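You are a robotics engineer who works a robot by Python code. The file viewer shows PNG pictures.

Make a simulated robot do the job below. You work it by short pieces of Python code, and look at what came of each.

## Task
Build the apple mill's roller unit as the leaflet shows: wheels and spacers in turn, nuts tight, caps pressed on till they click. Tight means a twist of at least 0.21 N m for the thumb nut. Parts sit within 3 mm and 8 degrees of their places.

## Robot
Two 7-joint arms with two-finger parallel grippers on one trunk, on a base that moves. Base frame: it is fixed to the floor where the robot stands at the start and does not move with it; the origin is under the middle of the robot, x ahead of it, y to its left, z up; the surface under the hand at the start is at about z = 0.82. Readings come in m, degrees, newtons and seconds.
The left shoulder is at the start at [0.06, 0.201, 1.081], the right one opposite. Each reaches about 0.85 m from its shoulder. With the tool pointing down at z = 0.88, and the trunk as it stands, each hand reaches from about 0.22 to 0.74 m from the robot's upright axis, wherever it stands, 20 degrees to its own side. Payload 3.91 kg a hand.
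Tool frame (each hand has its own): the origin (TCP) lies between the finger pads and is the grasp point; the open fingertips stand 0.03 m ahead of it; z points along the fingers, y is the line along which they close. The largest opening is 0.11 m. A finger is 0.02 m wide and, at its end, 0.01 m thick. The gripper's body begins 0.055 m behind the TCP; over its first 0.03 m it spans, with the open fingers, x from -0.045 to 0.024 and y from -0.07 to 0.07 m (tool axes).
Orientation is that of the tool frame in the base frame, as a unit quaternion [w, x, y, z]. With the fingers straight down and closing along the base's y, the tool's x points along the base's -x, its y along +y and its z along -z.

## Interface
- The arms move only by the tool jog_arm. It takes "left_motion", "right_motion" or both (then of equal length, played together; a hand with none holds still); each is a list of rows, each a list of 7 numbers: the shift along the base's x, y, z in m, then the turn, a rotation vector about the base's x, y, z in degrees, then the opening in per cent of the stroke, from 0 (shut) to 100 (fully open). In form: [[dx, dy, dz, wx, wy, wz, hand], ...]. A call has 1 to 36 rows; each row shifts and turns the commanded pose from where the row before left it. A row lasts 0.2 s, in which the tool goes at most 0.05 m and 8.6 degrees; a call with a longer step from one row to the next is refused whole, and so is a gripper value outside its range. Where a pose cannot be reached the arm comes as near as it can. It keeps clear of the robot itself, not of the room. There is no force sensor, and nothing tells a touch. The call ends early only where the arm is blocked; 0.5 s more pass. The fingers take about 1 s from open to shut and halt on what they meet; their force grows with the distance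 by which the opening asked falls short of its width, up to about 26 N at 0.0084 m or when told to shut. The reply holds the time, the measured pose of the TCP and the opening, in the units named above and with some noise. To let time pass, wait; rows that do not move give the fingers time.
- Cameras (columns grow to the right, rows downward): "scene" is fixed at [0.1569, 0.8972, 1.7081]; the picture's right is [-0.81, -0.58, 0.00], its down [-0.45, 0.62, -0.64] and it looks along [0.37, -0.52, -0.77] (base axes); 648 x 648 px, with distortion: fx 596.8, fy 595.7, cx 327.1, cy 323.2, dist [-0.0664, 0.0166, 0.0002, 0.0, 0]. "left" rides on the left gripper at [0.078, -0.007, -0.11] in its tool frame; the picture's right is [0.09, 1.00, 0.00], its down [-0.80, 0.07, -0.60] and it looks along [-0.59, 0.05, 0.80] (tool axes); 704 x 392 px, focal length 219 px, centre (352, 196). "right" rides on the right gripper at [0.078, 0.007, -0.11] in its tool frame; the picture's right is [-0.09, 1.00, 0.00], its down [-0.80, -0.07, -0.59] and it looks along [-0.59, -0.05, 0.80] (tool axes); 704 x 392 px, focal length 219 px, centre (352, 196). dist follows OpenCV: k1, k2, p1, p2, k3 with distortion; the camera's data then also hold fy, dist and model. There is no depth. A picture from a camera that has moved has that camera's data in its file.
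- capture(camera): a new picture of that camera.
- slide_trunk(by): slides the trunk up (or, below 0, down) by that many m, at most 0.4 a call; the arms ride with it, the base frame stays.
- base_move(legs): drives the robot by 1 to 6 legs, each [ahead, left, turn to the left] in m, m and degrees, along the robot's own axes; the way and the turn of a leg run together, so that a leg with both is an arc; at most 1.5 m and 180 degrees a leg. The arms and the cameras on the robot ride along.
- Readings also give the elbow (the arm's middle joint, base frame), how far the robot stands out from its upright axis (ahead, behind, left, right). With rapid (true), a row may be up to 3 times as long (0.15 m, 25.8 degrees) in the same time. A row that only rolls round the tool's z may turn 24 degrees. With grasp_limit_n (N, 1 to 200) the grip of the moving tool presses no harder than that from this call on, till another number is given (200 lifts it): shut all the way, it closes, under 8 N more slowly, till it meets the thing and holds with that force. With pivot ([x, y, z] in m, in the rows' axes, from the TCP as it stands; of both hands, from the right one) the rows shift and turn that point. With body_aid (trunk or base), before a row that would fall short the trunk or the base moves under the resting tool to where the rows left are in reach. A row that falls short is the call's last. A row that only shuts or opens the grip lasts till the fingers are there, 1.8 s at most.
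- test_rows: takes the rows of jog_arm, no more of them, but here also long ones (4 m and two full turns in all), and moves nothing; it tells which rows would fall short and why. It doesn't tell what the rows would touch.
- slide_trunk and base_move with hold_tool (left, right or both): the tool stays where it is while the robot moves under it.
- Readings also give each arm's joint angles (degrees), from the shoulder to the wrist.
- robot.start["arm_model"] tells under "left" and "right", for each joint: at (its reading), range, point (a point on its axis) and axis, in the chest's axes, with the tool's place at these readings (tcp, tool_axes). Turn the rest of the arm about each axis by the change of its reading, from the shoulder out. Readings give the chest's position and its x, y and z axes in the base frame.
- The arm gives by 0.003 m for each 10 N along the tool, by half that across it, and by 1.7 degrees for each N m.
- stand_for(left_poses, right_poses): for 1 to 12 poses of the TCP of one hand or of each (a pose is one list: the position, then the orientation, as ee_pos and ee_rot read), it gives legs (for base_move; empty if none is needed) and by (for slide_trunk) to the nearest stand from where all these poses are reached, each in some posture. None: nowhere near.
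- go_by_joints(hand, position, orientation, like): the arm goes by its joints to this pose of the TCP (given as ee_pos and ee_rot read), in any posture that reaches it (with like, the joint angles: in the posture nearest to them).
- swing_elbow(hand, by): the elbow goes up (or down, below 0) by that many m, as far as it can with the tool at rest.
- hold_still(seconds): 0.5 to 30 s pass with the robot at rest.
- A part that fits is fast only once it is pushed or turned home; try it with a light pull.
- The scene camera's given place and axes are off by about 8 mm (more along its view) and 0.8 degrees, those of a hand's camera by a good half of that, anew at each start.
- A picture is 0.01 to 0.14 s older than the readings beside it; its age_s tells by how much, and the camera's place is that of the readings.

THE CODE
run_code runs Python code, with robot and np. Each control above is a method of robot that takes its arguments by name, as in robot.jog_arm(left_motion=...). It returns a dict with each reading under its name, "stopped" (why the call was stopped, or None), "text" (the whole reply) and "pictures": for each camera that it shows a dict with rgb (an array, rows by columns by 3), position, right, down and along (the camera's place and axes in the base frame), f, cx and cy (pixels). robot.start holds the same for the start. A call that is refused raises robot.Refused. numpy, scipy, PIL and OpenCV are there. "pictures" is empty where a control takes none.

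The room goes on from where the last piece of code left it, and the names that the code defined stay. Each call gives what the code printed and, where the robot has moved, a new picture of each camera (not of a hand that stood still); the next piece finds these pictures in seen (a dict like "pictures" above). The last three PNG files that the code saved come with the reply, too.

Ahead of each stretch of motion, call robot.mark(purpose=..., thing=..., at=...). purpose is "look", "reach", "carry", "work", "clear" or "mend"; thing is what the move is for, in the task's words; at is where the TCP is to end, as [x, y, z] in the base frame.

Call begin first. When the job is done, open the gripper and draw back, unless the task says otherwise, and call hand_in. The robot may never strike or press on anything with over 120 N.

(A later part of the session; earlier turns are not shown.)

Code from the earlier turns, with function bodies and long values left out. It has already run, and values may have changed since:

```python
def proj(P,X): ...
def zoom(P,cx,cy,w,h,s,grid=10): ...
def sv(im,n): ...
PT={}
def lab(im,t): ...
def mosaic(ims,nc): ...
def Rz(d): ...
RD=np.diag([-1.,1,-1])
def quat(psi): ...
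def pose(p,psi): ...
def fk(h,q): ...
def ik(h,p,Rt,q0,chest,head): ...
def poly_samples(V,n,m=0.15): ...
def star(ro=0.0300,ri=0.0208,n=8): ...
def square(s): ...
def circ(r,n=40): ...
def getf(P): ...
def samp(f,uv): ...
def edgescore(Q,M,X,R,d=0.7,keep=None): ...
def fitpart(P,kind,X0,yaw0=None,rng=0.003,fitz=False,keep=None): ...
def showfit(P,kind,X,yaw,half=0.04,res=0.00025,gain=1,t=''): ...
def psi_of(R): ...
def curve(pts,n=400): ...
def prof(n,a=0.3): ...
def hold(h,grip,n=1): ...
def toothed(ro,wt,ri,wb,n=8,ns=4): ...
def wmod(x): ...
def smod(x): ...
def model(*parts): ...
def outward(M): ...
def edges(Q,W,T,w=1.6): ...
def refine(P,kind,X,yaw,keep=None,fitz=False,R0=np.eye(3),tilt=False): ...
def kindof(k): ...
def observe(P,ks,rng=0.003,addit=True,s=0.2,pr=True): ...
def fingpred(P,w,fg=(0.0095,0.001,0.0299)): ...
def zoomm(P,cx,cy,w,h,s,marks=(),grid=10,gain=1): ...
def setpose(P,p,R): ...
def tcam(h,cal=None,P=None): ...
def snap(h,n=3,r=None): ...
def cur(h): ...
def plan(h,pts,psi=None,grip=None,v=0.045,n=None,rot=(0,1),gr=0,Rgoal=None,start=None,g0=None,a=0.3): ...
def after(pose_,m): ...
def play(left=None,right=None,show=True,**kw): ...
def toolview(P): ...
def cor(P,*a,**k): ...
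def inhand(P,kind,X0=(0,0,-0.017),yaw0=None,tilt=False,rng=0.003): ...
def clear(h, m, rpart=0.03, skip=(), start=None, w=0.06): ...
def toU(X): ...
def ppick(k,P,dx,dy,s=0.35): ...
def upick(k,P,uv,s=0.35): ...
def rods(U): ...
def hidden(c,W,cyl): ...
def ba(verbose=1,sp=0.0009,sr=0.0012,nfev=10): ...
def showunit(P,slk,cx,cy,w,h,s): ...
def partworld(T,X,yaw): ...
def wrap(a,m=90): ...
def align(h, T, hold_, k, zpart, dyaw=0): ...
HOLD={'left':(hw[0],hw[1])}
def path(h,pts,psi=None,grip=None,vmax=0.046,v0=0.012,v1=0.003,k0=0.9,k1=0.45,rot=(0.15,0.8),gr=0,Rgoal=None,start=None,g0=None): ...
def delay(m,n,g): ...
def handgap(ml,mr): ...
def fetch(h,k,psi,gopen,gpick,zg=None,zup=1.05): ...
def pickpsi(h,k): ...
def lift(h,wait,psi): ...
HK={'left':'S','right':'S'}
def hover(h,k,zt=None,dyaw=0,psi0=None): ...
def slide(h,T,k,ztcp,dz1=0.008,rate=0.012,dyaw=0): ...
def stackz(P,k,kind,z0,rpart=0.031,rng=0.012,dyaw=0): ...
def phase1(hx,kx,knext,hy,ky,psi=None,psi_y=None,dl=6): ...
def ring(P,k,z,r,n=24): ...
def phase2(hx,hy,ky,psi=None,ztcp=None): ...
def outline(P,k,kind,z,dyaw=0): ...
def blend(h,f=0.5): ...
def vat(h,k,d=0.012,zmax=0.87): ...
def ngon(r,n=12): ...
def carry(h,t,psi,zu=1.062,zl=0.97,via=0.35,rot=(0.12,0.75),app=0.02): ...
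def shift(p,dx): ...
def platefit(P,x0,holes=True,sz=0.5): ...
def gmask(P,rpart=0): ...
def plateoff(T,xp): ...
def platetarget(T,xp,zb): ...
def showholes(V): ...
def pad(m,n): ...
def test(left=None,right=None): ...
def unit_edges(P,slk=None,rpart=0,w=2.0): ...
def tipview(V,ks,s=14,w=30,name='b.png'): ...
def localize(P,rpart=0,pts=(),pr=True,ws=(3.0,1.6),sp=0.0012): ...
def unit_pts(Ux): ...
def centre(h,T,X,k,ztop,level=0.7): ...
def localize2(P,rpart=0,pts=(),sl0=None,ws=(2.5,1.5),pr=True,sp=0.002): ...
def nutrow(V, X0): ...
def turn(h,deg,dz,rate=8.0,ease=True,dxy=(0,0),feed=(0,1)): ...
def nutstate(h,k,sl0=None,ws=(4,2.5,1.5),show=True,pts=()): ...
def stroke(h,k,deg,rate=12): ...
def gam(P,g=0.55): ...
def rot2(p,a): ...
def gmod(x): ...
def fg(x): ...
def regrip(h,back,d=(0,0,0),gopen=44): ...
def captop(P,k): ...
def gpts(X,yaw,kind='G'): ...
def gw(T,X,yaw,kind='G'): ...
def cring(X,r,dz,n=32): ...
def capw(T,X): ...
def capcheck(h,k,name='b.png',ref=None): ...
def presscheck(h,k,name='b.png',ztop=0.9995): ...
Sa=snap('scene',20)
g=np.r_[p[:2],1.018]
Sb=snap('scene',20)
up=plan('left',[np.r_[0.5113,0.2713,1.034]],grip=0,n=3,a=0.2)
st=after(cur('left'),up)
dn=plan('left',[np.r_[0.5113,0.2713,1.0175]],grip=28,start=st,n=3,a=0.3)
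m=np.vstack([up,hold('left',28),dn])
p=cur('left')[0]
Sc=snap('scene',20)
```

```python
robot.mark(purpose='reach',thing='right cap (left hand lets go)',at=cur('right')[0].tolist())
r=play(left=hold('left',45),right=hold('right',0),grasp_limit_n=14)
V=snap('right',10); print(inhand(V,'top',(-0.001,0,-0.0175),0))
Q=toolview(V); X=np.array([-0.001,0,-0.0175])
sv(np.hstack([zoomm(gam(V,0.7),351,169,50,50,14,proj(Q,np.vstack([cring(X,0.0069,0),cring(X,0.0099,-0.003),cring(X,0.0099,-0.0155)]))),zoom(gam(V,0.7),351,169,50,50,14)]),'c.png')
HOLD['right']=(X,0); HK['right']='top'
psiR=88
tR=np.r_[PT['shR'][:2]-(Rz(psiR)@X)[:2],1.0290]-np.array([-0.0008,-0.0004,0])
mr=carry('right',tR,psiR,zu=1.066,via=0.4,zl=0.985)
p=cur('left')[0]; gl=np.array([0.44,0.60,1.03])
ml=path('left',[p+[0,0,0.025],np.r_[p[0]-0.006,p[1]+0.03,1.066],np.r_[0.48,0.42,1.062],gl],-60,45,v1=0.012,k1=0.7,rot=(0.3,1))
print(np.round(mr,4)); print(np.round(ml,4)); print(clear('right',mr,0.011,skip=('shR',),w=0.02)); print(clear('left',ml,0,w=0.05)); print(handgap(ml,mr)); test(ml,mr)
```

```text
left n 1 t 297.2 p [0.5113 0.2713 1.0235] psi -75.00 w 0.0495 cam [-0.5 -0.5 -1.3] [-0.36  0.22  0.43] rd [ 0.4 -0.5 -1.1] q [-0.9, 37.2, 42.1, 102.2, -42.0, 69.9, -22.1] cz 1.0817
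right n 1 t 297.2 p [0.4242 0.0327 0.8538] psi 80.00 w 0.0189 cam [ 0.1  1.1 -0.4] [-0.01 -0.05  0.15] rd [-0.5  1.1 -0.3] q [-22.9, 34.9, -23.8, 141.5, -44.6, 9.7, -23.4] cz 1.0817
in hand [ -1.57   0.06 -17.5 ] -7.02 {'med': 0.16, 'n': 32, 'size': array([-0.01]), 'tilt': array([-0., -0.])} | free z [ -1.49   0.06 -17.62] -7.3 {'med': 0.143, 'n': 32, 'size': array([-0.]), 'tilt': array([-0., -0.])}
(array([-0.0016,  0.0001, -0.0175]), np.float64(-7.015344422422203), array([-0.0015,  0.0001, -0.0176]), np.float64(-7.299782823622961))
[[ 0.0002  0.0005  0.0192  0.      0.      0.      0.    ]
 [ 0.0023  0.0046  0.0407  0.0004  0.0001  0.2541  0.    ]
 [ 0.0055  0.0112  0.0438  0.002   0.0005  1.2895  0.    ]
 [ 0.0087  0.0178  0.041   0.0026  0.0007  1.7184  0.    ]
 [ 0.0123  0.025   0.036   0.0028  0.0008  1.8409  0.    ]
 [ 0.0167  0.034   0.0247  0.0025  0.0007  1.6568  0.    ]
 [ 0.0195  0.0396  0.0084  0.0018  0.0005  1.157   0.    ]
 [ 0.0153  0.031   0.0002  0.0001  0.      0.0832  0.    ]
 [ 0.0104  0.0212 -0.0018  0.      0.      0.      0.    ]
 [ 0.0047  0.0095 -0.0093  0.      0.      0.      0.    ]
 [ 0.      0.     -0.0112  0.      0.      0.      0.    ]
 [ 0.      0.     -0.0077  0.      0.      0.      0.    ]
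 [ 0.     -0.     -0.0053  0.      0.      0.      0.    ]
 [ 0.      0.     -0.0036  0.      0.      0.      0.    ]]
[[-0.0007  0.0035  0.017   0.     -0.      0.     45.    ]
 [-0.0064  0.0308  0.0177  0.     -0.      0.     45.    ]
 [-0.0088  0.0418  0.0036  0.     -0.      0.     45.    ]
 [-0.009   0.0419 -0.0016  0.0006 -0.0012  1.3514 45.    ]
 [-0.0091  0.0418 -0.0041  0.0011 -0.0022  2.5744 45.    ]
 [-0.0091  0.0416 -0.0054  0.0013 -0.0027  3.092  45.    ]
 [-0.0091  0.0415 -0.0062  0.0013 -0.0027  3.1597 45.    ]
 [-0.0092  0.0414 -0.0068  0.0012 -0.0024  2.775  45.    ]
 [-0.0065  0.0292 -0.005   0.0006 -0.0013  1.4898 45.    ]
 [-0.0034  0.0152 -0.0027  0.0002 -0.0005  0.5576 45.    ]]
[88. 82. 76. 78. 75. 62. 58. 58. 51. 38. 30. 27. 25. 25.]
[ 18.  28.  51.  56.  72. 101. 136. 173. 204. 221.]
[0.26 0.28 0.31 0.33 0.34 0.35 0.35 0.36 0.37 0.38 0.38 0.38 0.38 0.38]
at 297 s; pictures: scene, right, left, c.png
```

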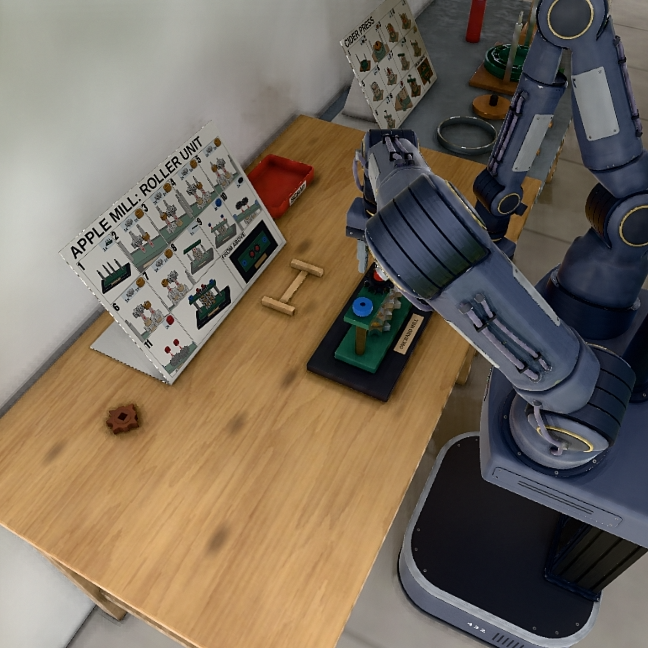

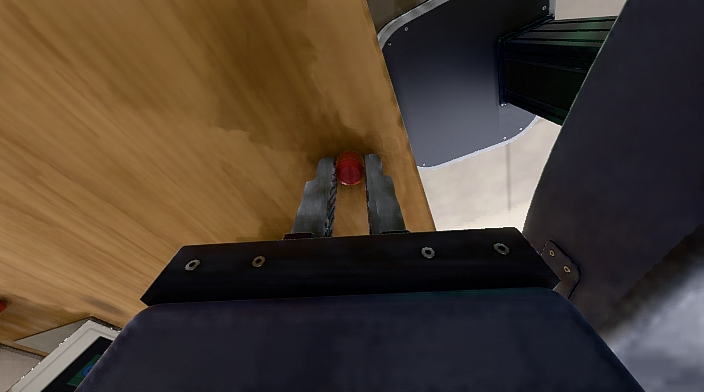

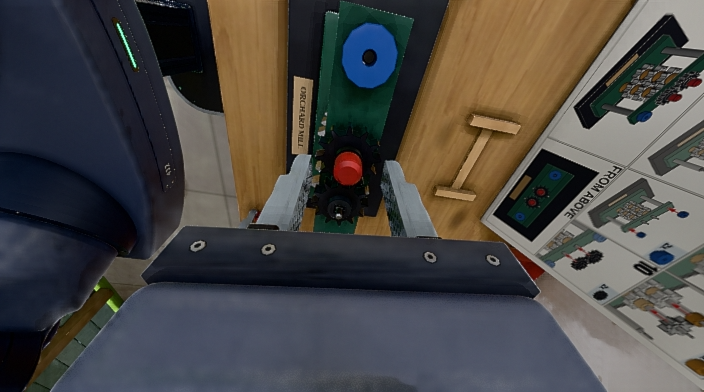

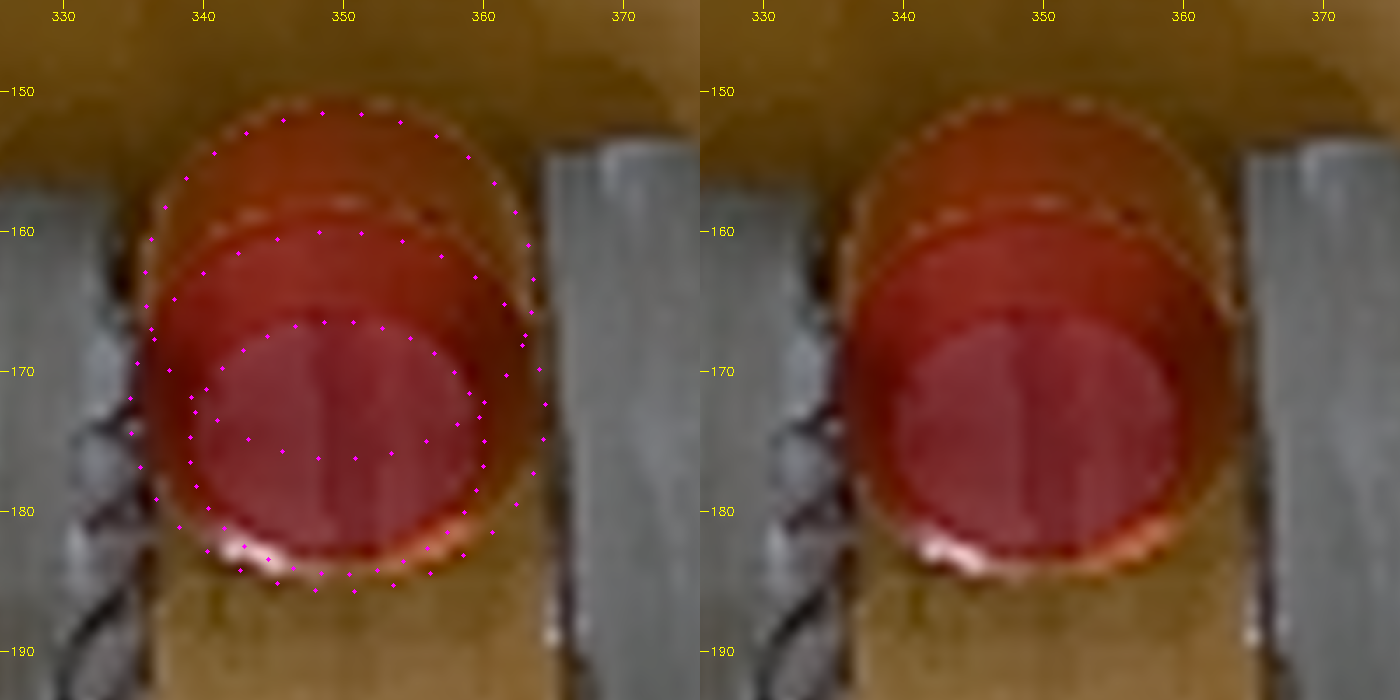

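```python
X=np.array([-0.0018,0,-0.0171]); HOLD['right']=(X,0)
tR=np.r_[PT['shR'][:2]-(Rz(psiR)@X)[:2],1.0295]-np.array([-0.0008,-0.0004,0])
mr=carry('right',tR,psiR,zu=1.066,via=0.4,zl=0.985); assert mr[:,6].max()==0
robot.mark(purpose='carry',thing='cap to the right shaft (left hand draws back)',at=tR.tolist())
r=play(left=ml,right=mr)
V,T=capcheck('right','shR','b.png')
tipview(V,['postR'],s=18,w=36,name='c.png')
S=snap('scene',20); Sg=gam(S,0.6)
def capw(T,X,hh=0.0163):
    P=np.vstack([cring(X,0.0068,0,24),cring(X,0.0099,-0.0035,24),cring(X,0.0099,-hh,24)]); return (T[1]@RD@P.T).T+T[0]
mk=np.vstack([proj(cor(S),capw(T,X)),proj(cor(S),[PT['shR']]),proj(cor(S),capw((np.r_[PT['shL'][:2],1.0000],RD),np.zeros(3)))])
sv(np.hstack([zoomm(Sg,386,264,44,54,16,mk,grid=5),zoom(Sg,386,264,44,54,16,grid=5)]),'a.png')
```

```text
left n 14 t 301.2 p [0.44 0.6  1.03] psi -60.00 w 0.0495 cam [-0.2  1.8 -1.4] [-0.28  0.08  0.13] rd [-1.   2.6 -1.1] q [46.3, 11.6, 32.8, 104.8, -29.0, 63.4, -71.0] cz 1.081
right n 14 t 301.2 p [0.5199 0.2279 1.0295] psi 88.00 w 0.0189 cam [-0.2  0.8  1.4] [0.15 0.01 0.1 ] rd [-1.   0.3  1.6] q [-33.9, 31.5, 0.2, 99.7, -19.0, 61.6, -33.6] cz 1.081
loc right [-0.63  0.05  2.1 ] [0.08 0.07 0.14] n 156 med 0.08 sd [0.33 0.29 0.38] 0.09
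true [0.5193 0.228  1.0316] minus cmd [-0.63  0.05  2.1 ] cap bottom z 0.9990
{'postR': [317.6, 48.3]}
at 301 s; pictures: scene, right, left, b.png, c.png, a.png
```

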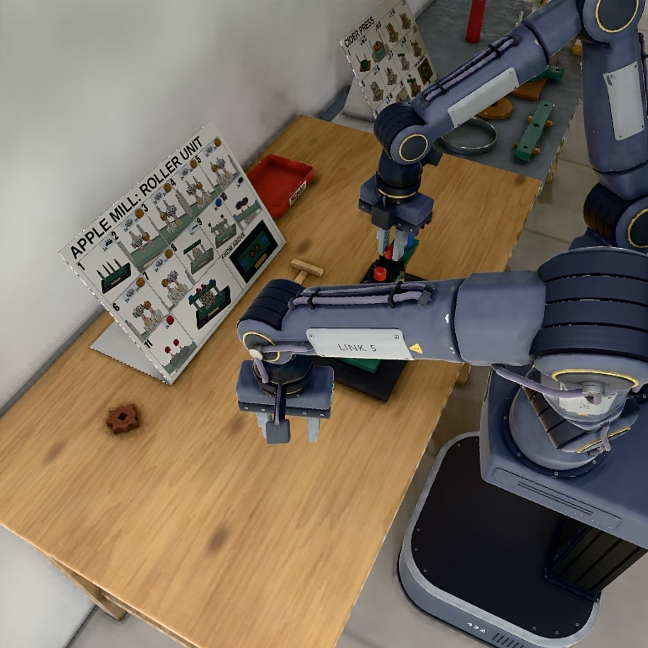

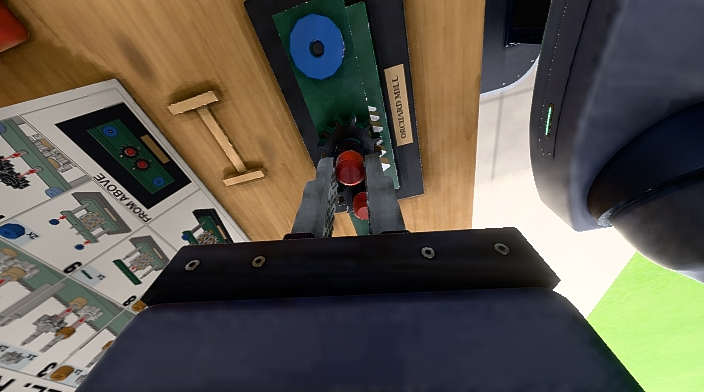

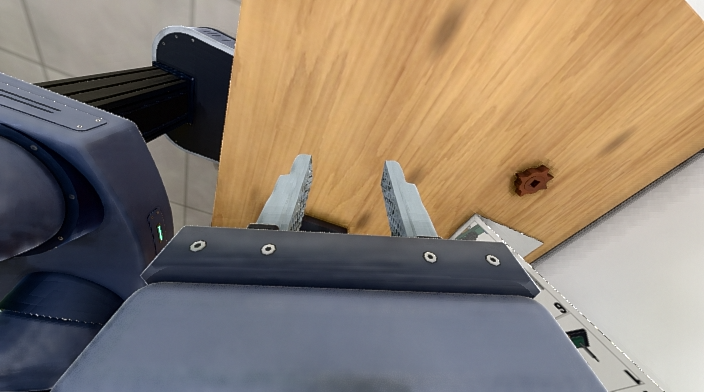

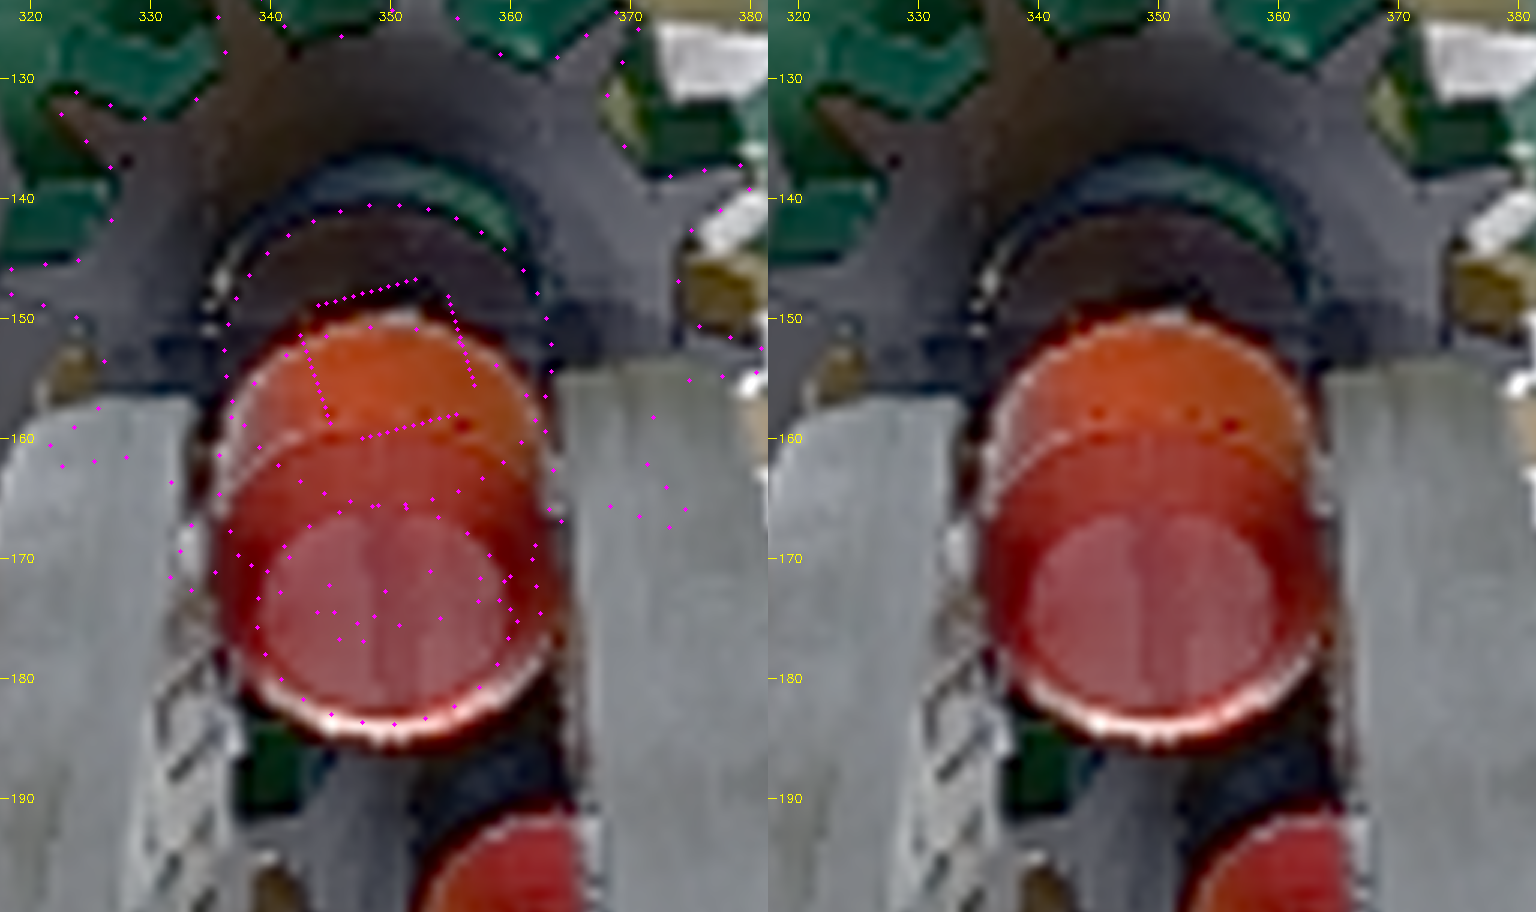

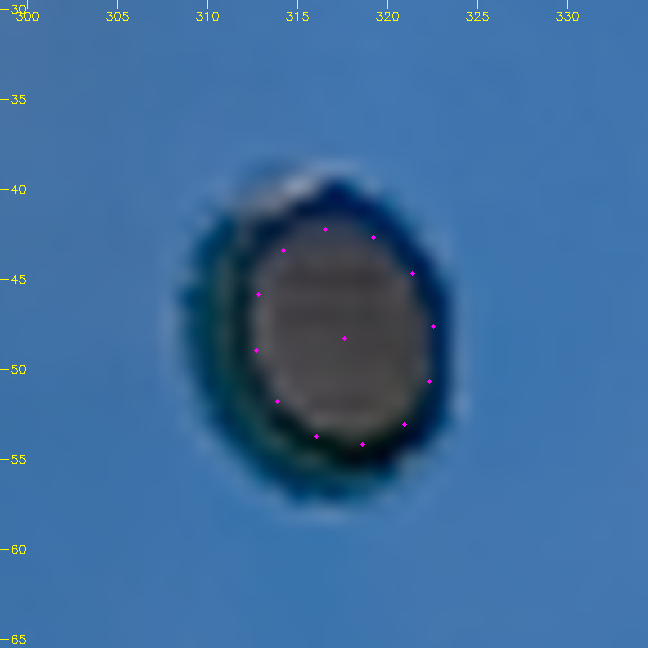

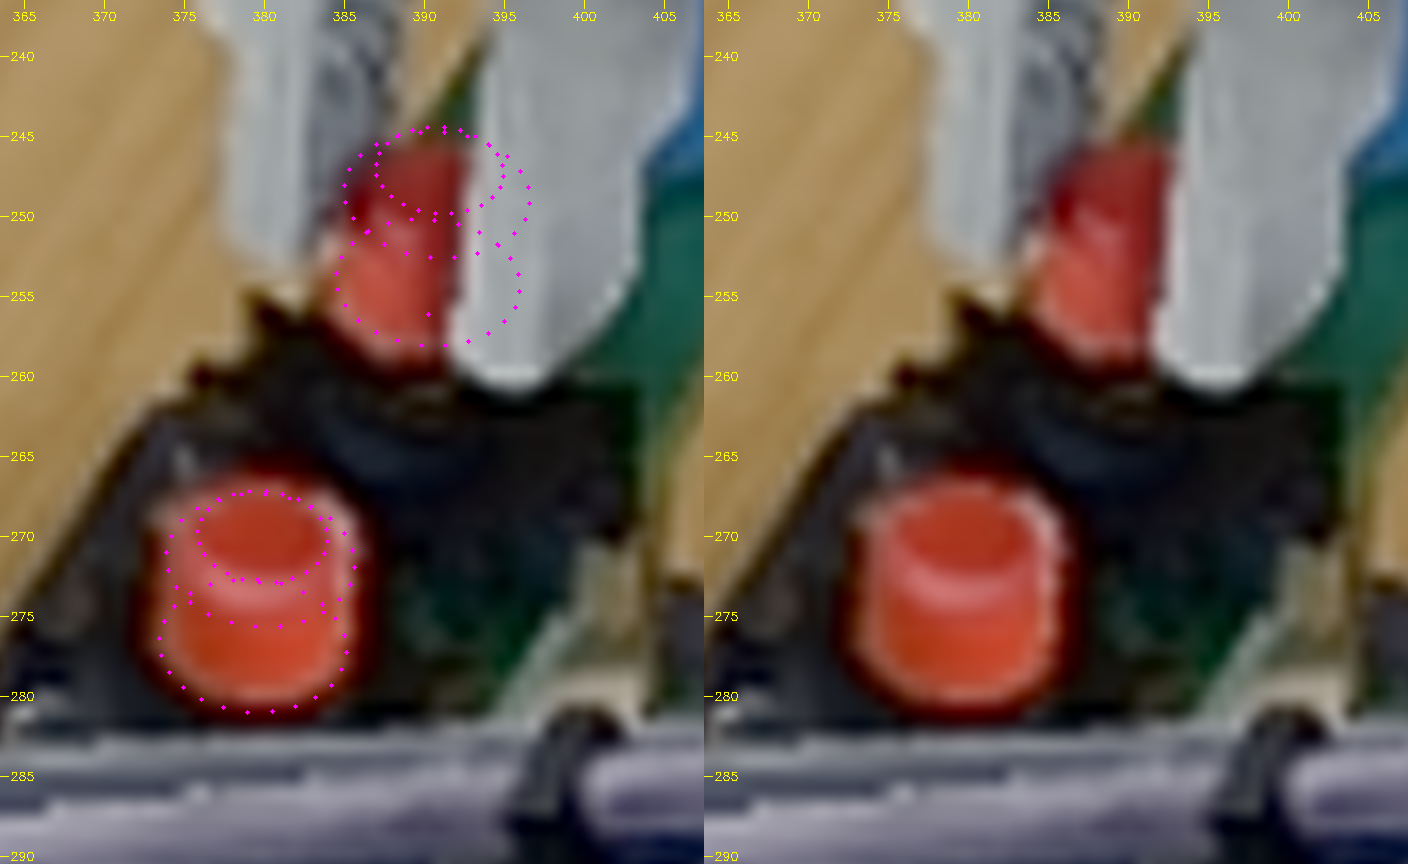

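```python
X=np.array([-0.0010,0,-0.0184]); HOLD['right']=(X,0)
pg,Rg=centre('right',T,X,'shR',0.9885+0.0163); p=cur('right')[0]; print(pg,p)
m1=plan('right',[np.r_[pg[:2],p[2]-0.0016]],Rgoal=Rg,n=2,a=0.01)
m2=plan('right',[pg],start=after(cur('right'),m1),n=4,a=0.01)
m=np.vstack([m1,m2]); print(np.round(m,4))
robot.mark(purpose='carry',thing='cap onto the right shaft pin',at=pg.tolist())
r=play(right=m)
V,T=capcheck('right','shR','b.png')
S=snap('scene',20); Sg=gam(S,0.6)
mk=np.vstack([proj(cor(S),capw(T,X)),proj(cor(S),[PT['shR']])])
sv(np.hstack([zoomm(Sg,386,264,44,54,16,mk,grid=5),zoom(Sg,386,264,44,54,16,grid=5)]),'a.png')
```

```text
part off [ 0.18  1.28 20.13] top z 1.0132 tilt [-0.07  0.09]
[0.5197 0.2267 1.0211] [0.5199 0.2279 1.0295]
[[-0.0001 -0.0006 -0.0008 -0.0306 -0.0243  0.      0.    ]
 [-0.0001 -0.0006 -0.0008 -0.0306 -0.0243  0.      0.    ]
 [ 0.      0.     -0.0017  0.      0.      0.      0.    ]
 [-0.      0.     -0.0017  0.      0.      0.      0.    ]
 [ 0.      0.     -0.0017  0.      0.      0.      0.    ]
 [ 0.      0.     -0.0017  0.      0.      0.      0.    ]]
right n 6 t 302.7 p [0.5197 0.2267 1.0211] psi 88.00 w 0.0189 cam [-1.2  0.2  2.2] [ 0.15 -0.03  0.2 ] rd [-1.7 -0.4  1.1] q [-33.7, 32.0, 0.1, 100.7, -19.4, 60.1, -33.3] cz 1.081
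loc right [-1.14  0.16  2.5 ] [ 0.09 -0.01  0.17] n 156 med 0.1 sd [0.3  0.25 0.37] 0.08
true [0.5186 0.2268 1.0236] minus cmd [-1.14  0.16  2.5 ] cap bottom z 0.9897
at 303 s; pictures: scene, right, b.png, a.png
```

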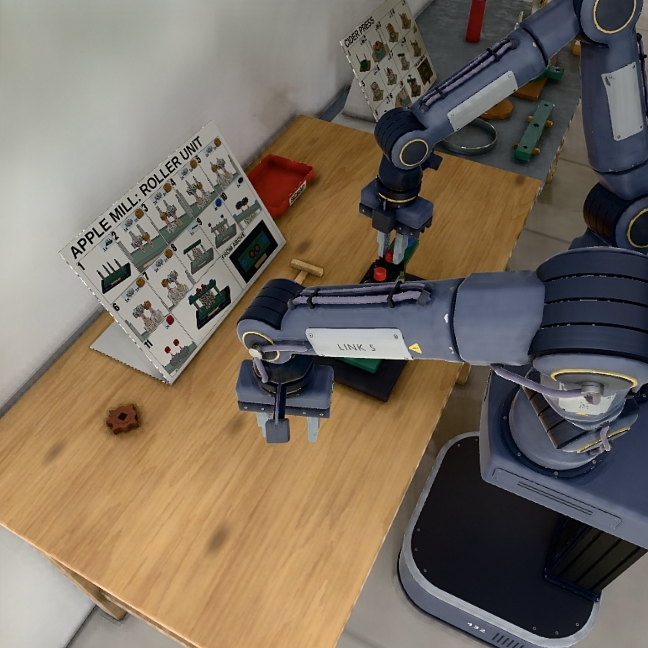

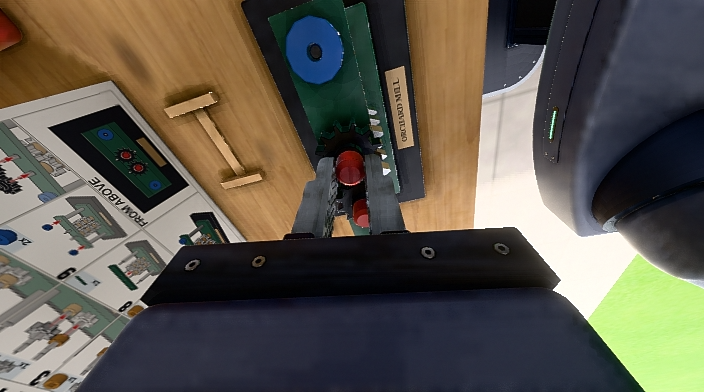

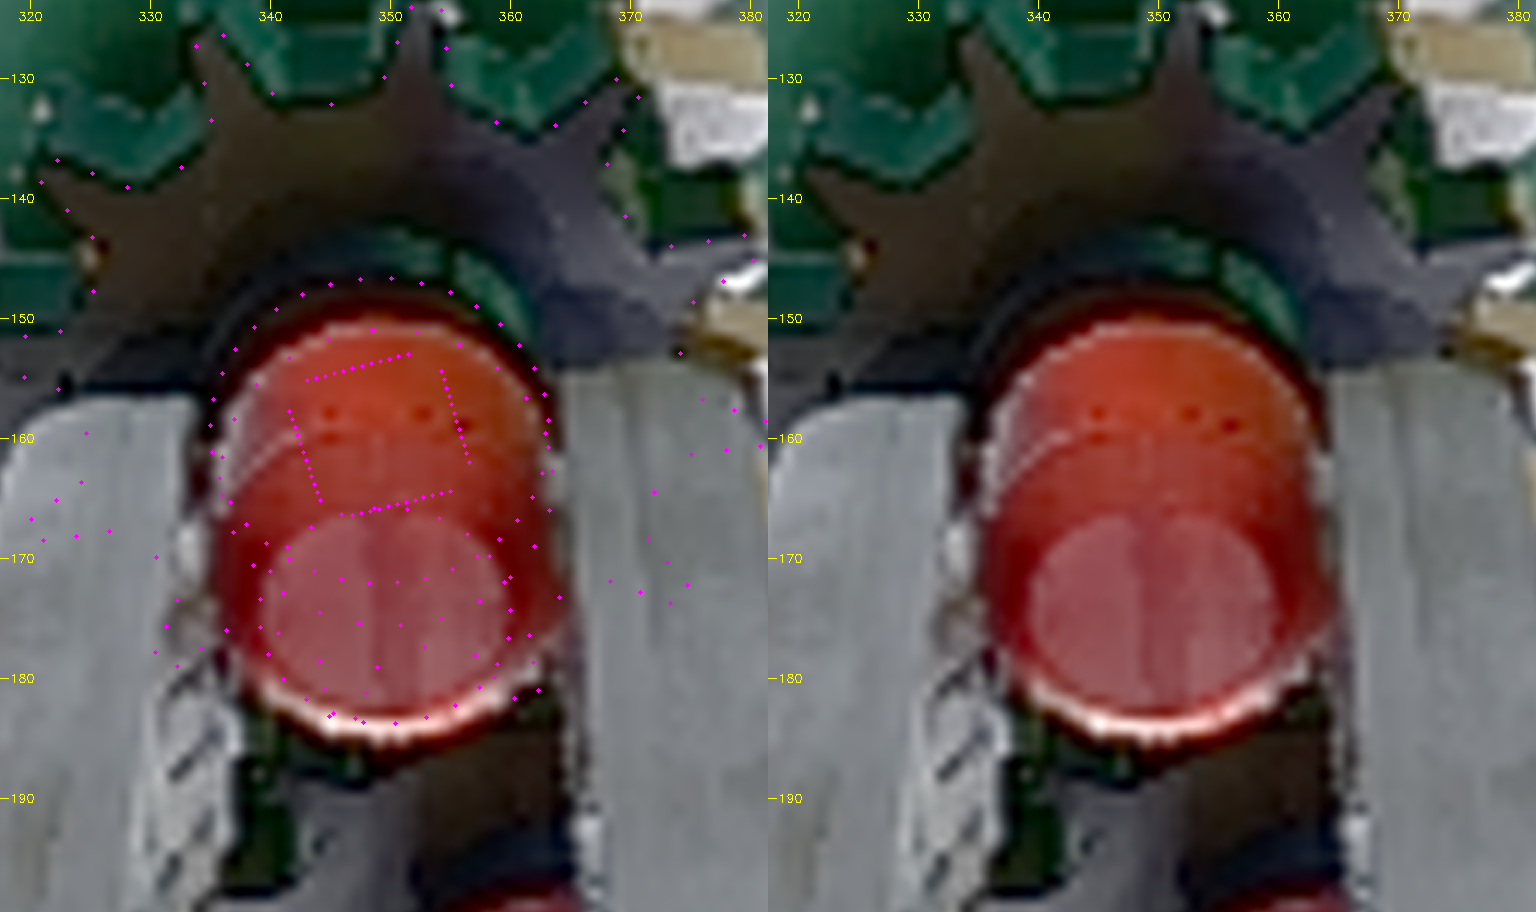

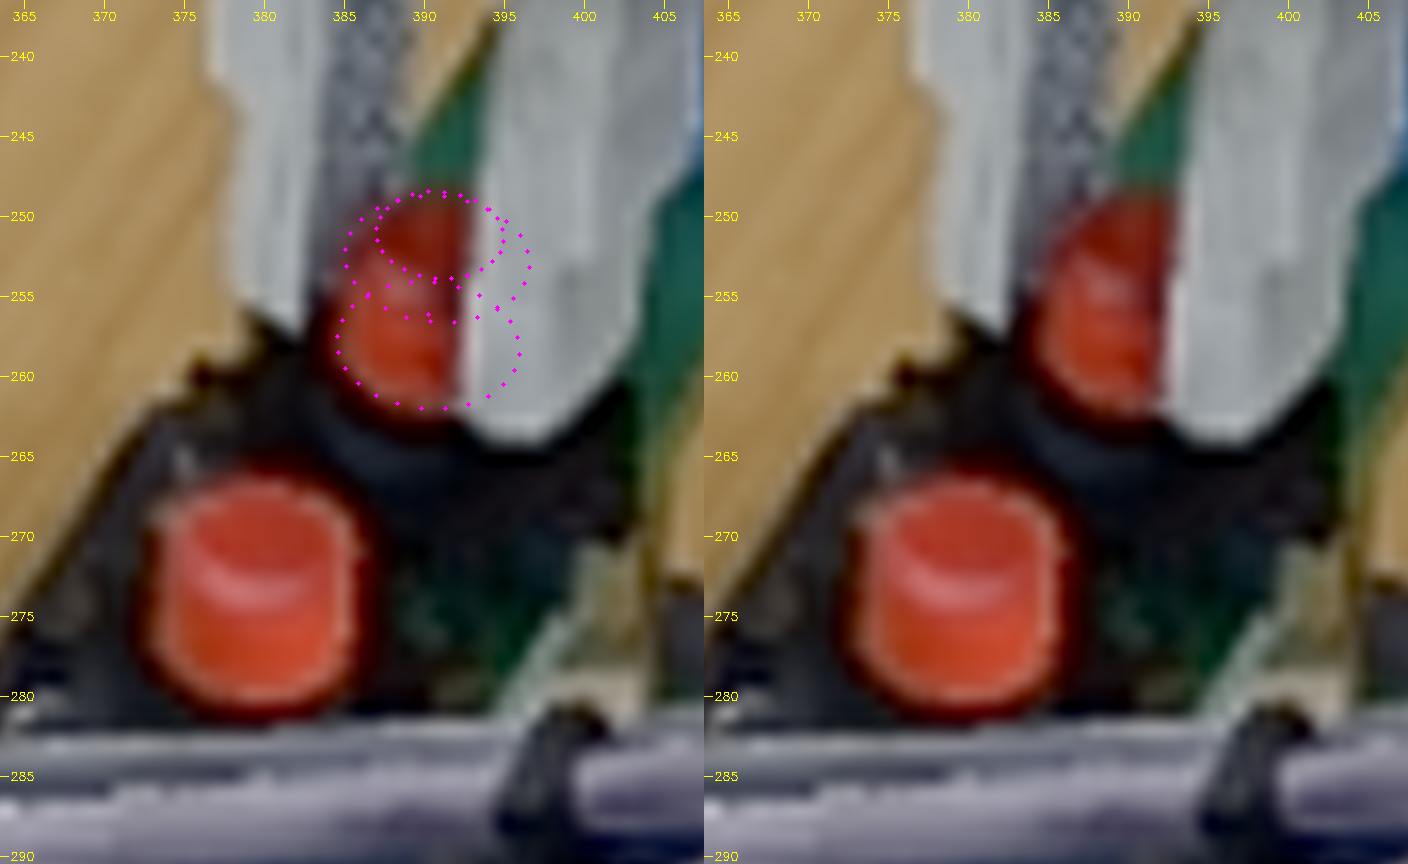

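```python
p=cur('right')[0]
d0=plan('right',[np.r_[p[0]+0.0002,p[1],1.0166]],n=2,a=0.01); st=after(cur('right'),d0)
xy=np.array([0.5199,0.2257])
up=plan('right',[np.r_[xy,1.0335]],grip=28,start=st,n=3,a=0.3); st=after(st,up)
g=np.r_[xy,1.0270]
dn=plan('right',[g],grip=0,start=st,n=3,a=0.01)
m=np.vstack([d0,hold('right',28),up,hold('right',0),dn]); print(np.round(m,4))
robot.mark(purpose='work',thing='press the right cap home with the fingertips',at=[*xy.tolist(),1.016])
r=play(right=m)
Va,Ta=presscheck('right','shR',ztop=1.0)
Sa=snap('scene',20); Sg=gam(Sa,0.6)
mk=proj(cor(Sa),capw((np.r_[PT['shR'][:2],1.0000],RD),np.zeros(3)))
sv(np.hstack([zoomm(Sg,386,264,44,54,16,mk,grid=5),zoom(Sg,386,264,44,54,16,grid=5)]),'a.png')
```

```text
[[ 0.0001  0.     -0.0023  0.      0.      0.      0.    ]
 [ 0.0001  0.     -0.0023  0.      0.      0.      0.    ]
 [ 0.      0.      0.      0.      0.      0.     28.    ]
 [-0.     -0.0003  0.0051  0.      0.      0.     28.    ]
 [-0.     -0.0004  0.0067  0.      0.      0.     28.    ]
 [-0.     -0.0003  0.0051  0.      0.      0.     28.    ]
 [ 0.      0.      0.      0.      0.      0.      0.    ]
 [ 0.      0.     -0.0022  0.      0.      0.      0.    ]
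 [ 0.      0.     -0.0022  0.      0.      0.      0.    ]
 [ 0.      0.     -0.0022  0.      0.      0.      0.    ]]
right n 10 t 306.9 p [0.5199 0.2257 1.027 ] psi 88.00 w 0.0002 cam [-0.5  1.5  4.6] [-0.03 -0.23  0.12] rd [-0.9  0.7  4.1] q [-33.7, 31.4, 0.3, 100.0, -19.3, 61.5, -33.5] cz 1.0811
loc right [-0.57  0.21  4.37] [ 0.02 -0.04  0.2 ] n 163 med 0.07 sd [0.32 0.24 0.39] 0.09
true [0.5193 0.2259 1.0314] minus cmd [-0.57  0.21  4.37] tips z 1.0014
at 307 s; pictures: scene, right, b.png, a.png
```

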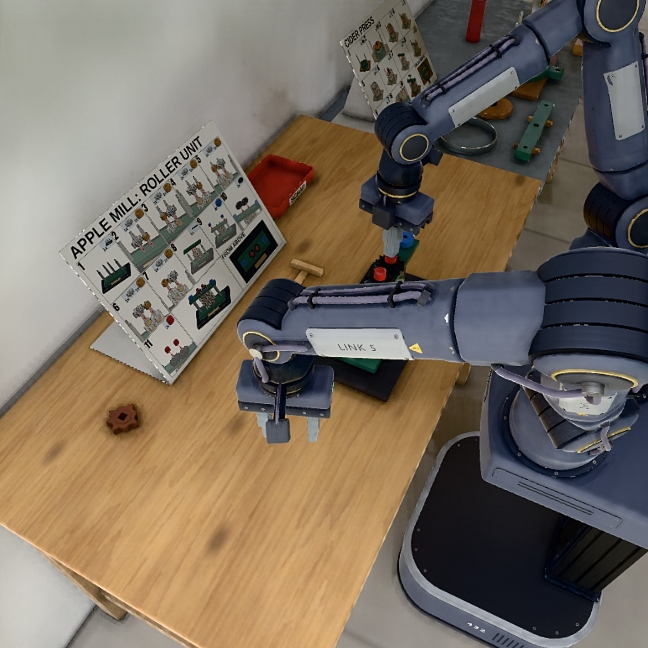

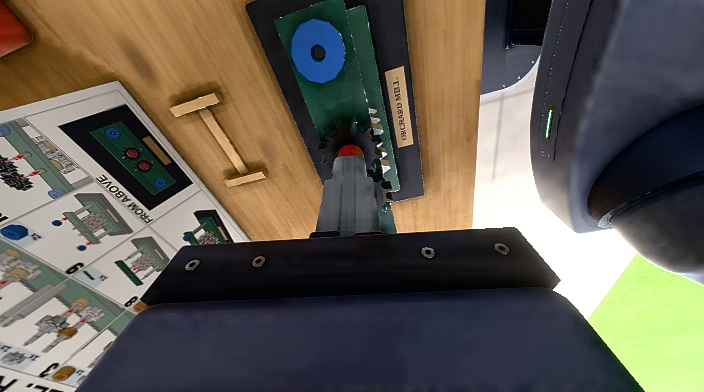

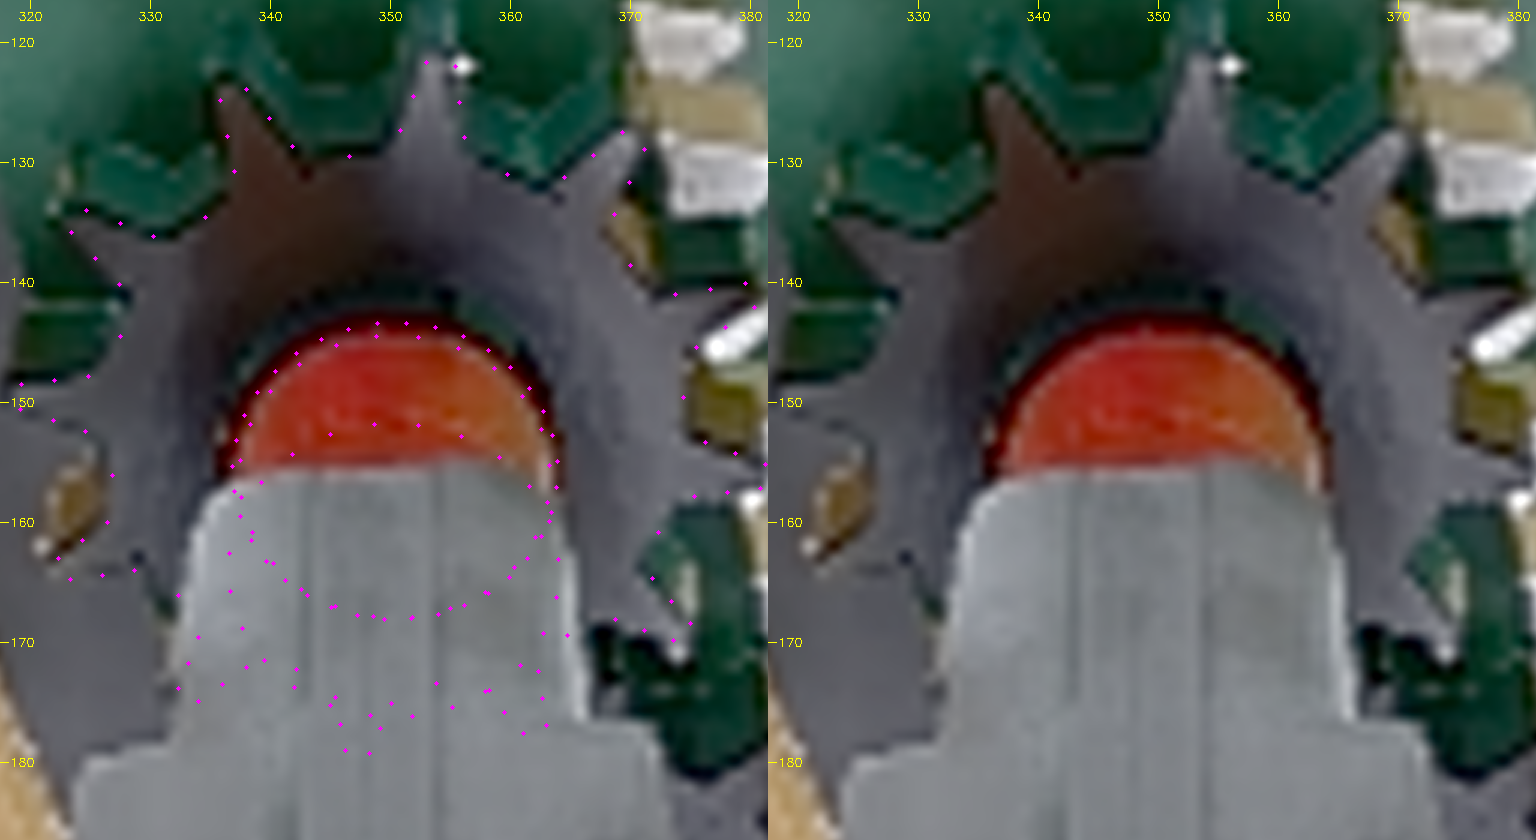

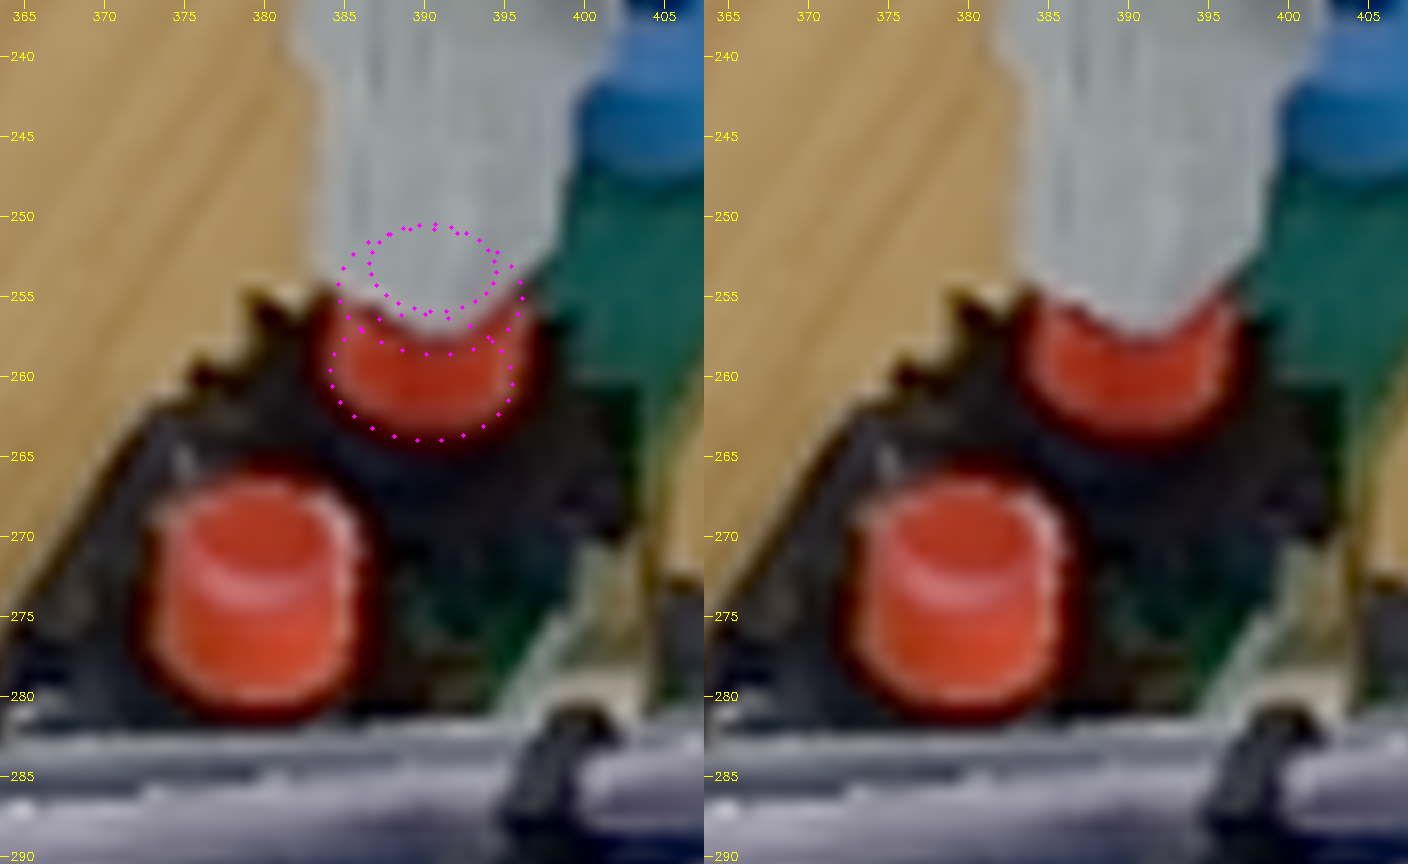

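```python
p=cur('right')[0]
r=play(right=plan('right',[np.r_[p[:2],1.0162]],n=5,a=0.01))
Sb=snap('scene',20); Vb=snap('right',10)
up=plan('right',[np.r_[0.5198,0.2257,1.033]],grip=0,n=3,a=0.2); st=after(cur('right'),up)
dn=plan('right',[np.r_[0.5198,0.2257,1.0152]],grip=28,start=st,n=3,a=0.3)
robot.mark(purpose='work',thing='try the right cap with a light pull',at=[0.5198,0.2257,1.0222])
r=play(right=np.vstack([up,hold('right',28),dn]))
HOLD['right']=(np.array([0.0,0,-0.0170]),0)
r=play(right=hold('right',0),grasp_limit_n=4)
V1,T1=capcheck('right','shR','b.png'); S1=snap('scene',20)
sv(np.hstack([zoom(gam(s_,0.6),386,264,36,54,13,grid=5) for s_ in (Sa,Sb,S1)]),'a.png')
sv(np.hstack([zoom(gam(v_,0.55),350,152,64,70,12) for v_ in (Va,Vb)]),'c.png')
```

```text
right n 5 t 308.2 p [0.5199 0.2257 1.0162] psi 88.00 w 0.0002 cam [ 0.1  1.1 12.6] [ 0.17 -0.44  0.13] rd [-0.6  0.6 13.4] q [-33.6, 31.6, 0.3, 100.1, -19.6, 60.9, -33.4] cz 1.081
right n 7 t 310.4 p [0.5198 0.2257 1.0152] psi 88.00 w 0.0309 cam [-1.   1.6  0.6] [-0.03 -0.06  0.27] rd [-1.   1.4 -0.1] q [-33.2, 32.7, 0.2, 101.1, -19.9, 59.2, -33.1] cz 1.0802
right n 1 t 312.0 p [0.5198 0.2257 1.0152] psi 88.00 w 0.0194 cam [-1.2  1.3  0.8] [-0.11 -0.17  0.25] rd [-1.1  1.1  0.2] q [-33.3, 32.6, 0.1, 101.1, -20.0, 59.2, -33.0] cz 1.0802
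loc right [-0.57  0.14  1.67] [-0.13 -0.05  0.2 ] n 156 med 0.08 sd [0.3  0.23 0.36] 0.09
true [0.5192 0.2258 1.0169] minus cmd [-0.57  0.14  1.67] cap bottom z 0.9844
at 312 s; pictures: scene, right, b.png, a.png, c.png
```

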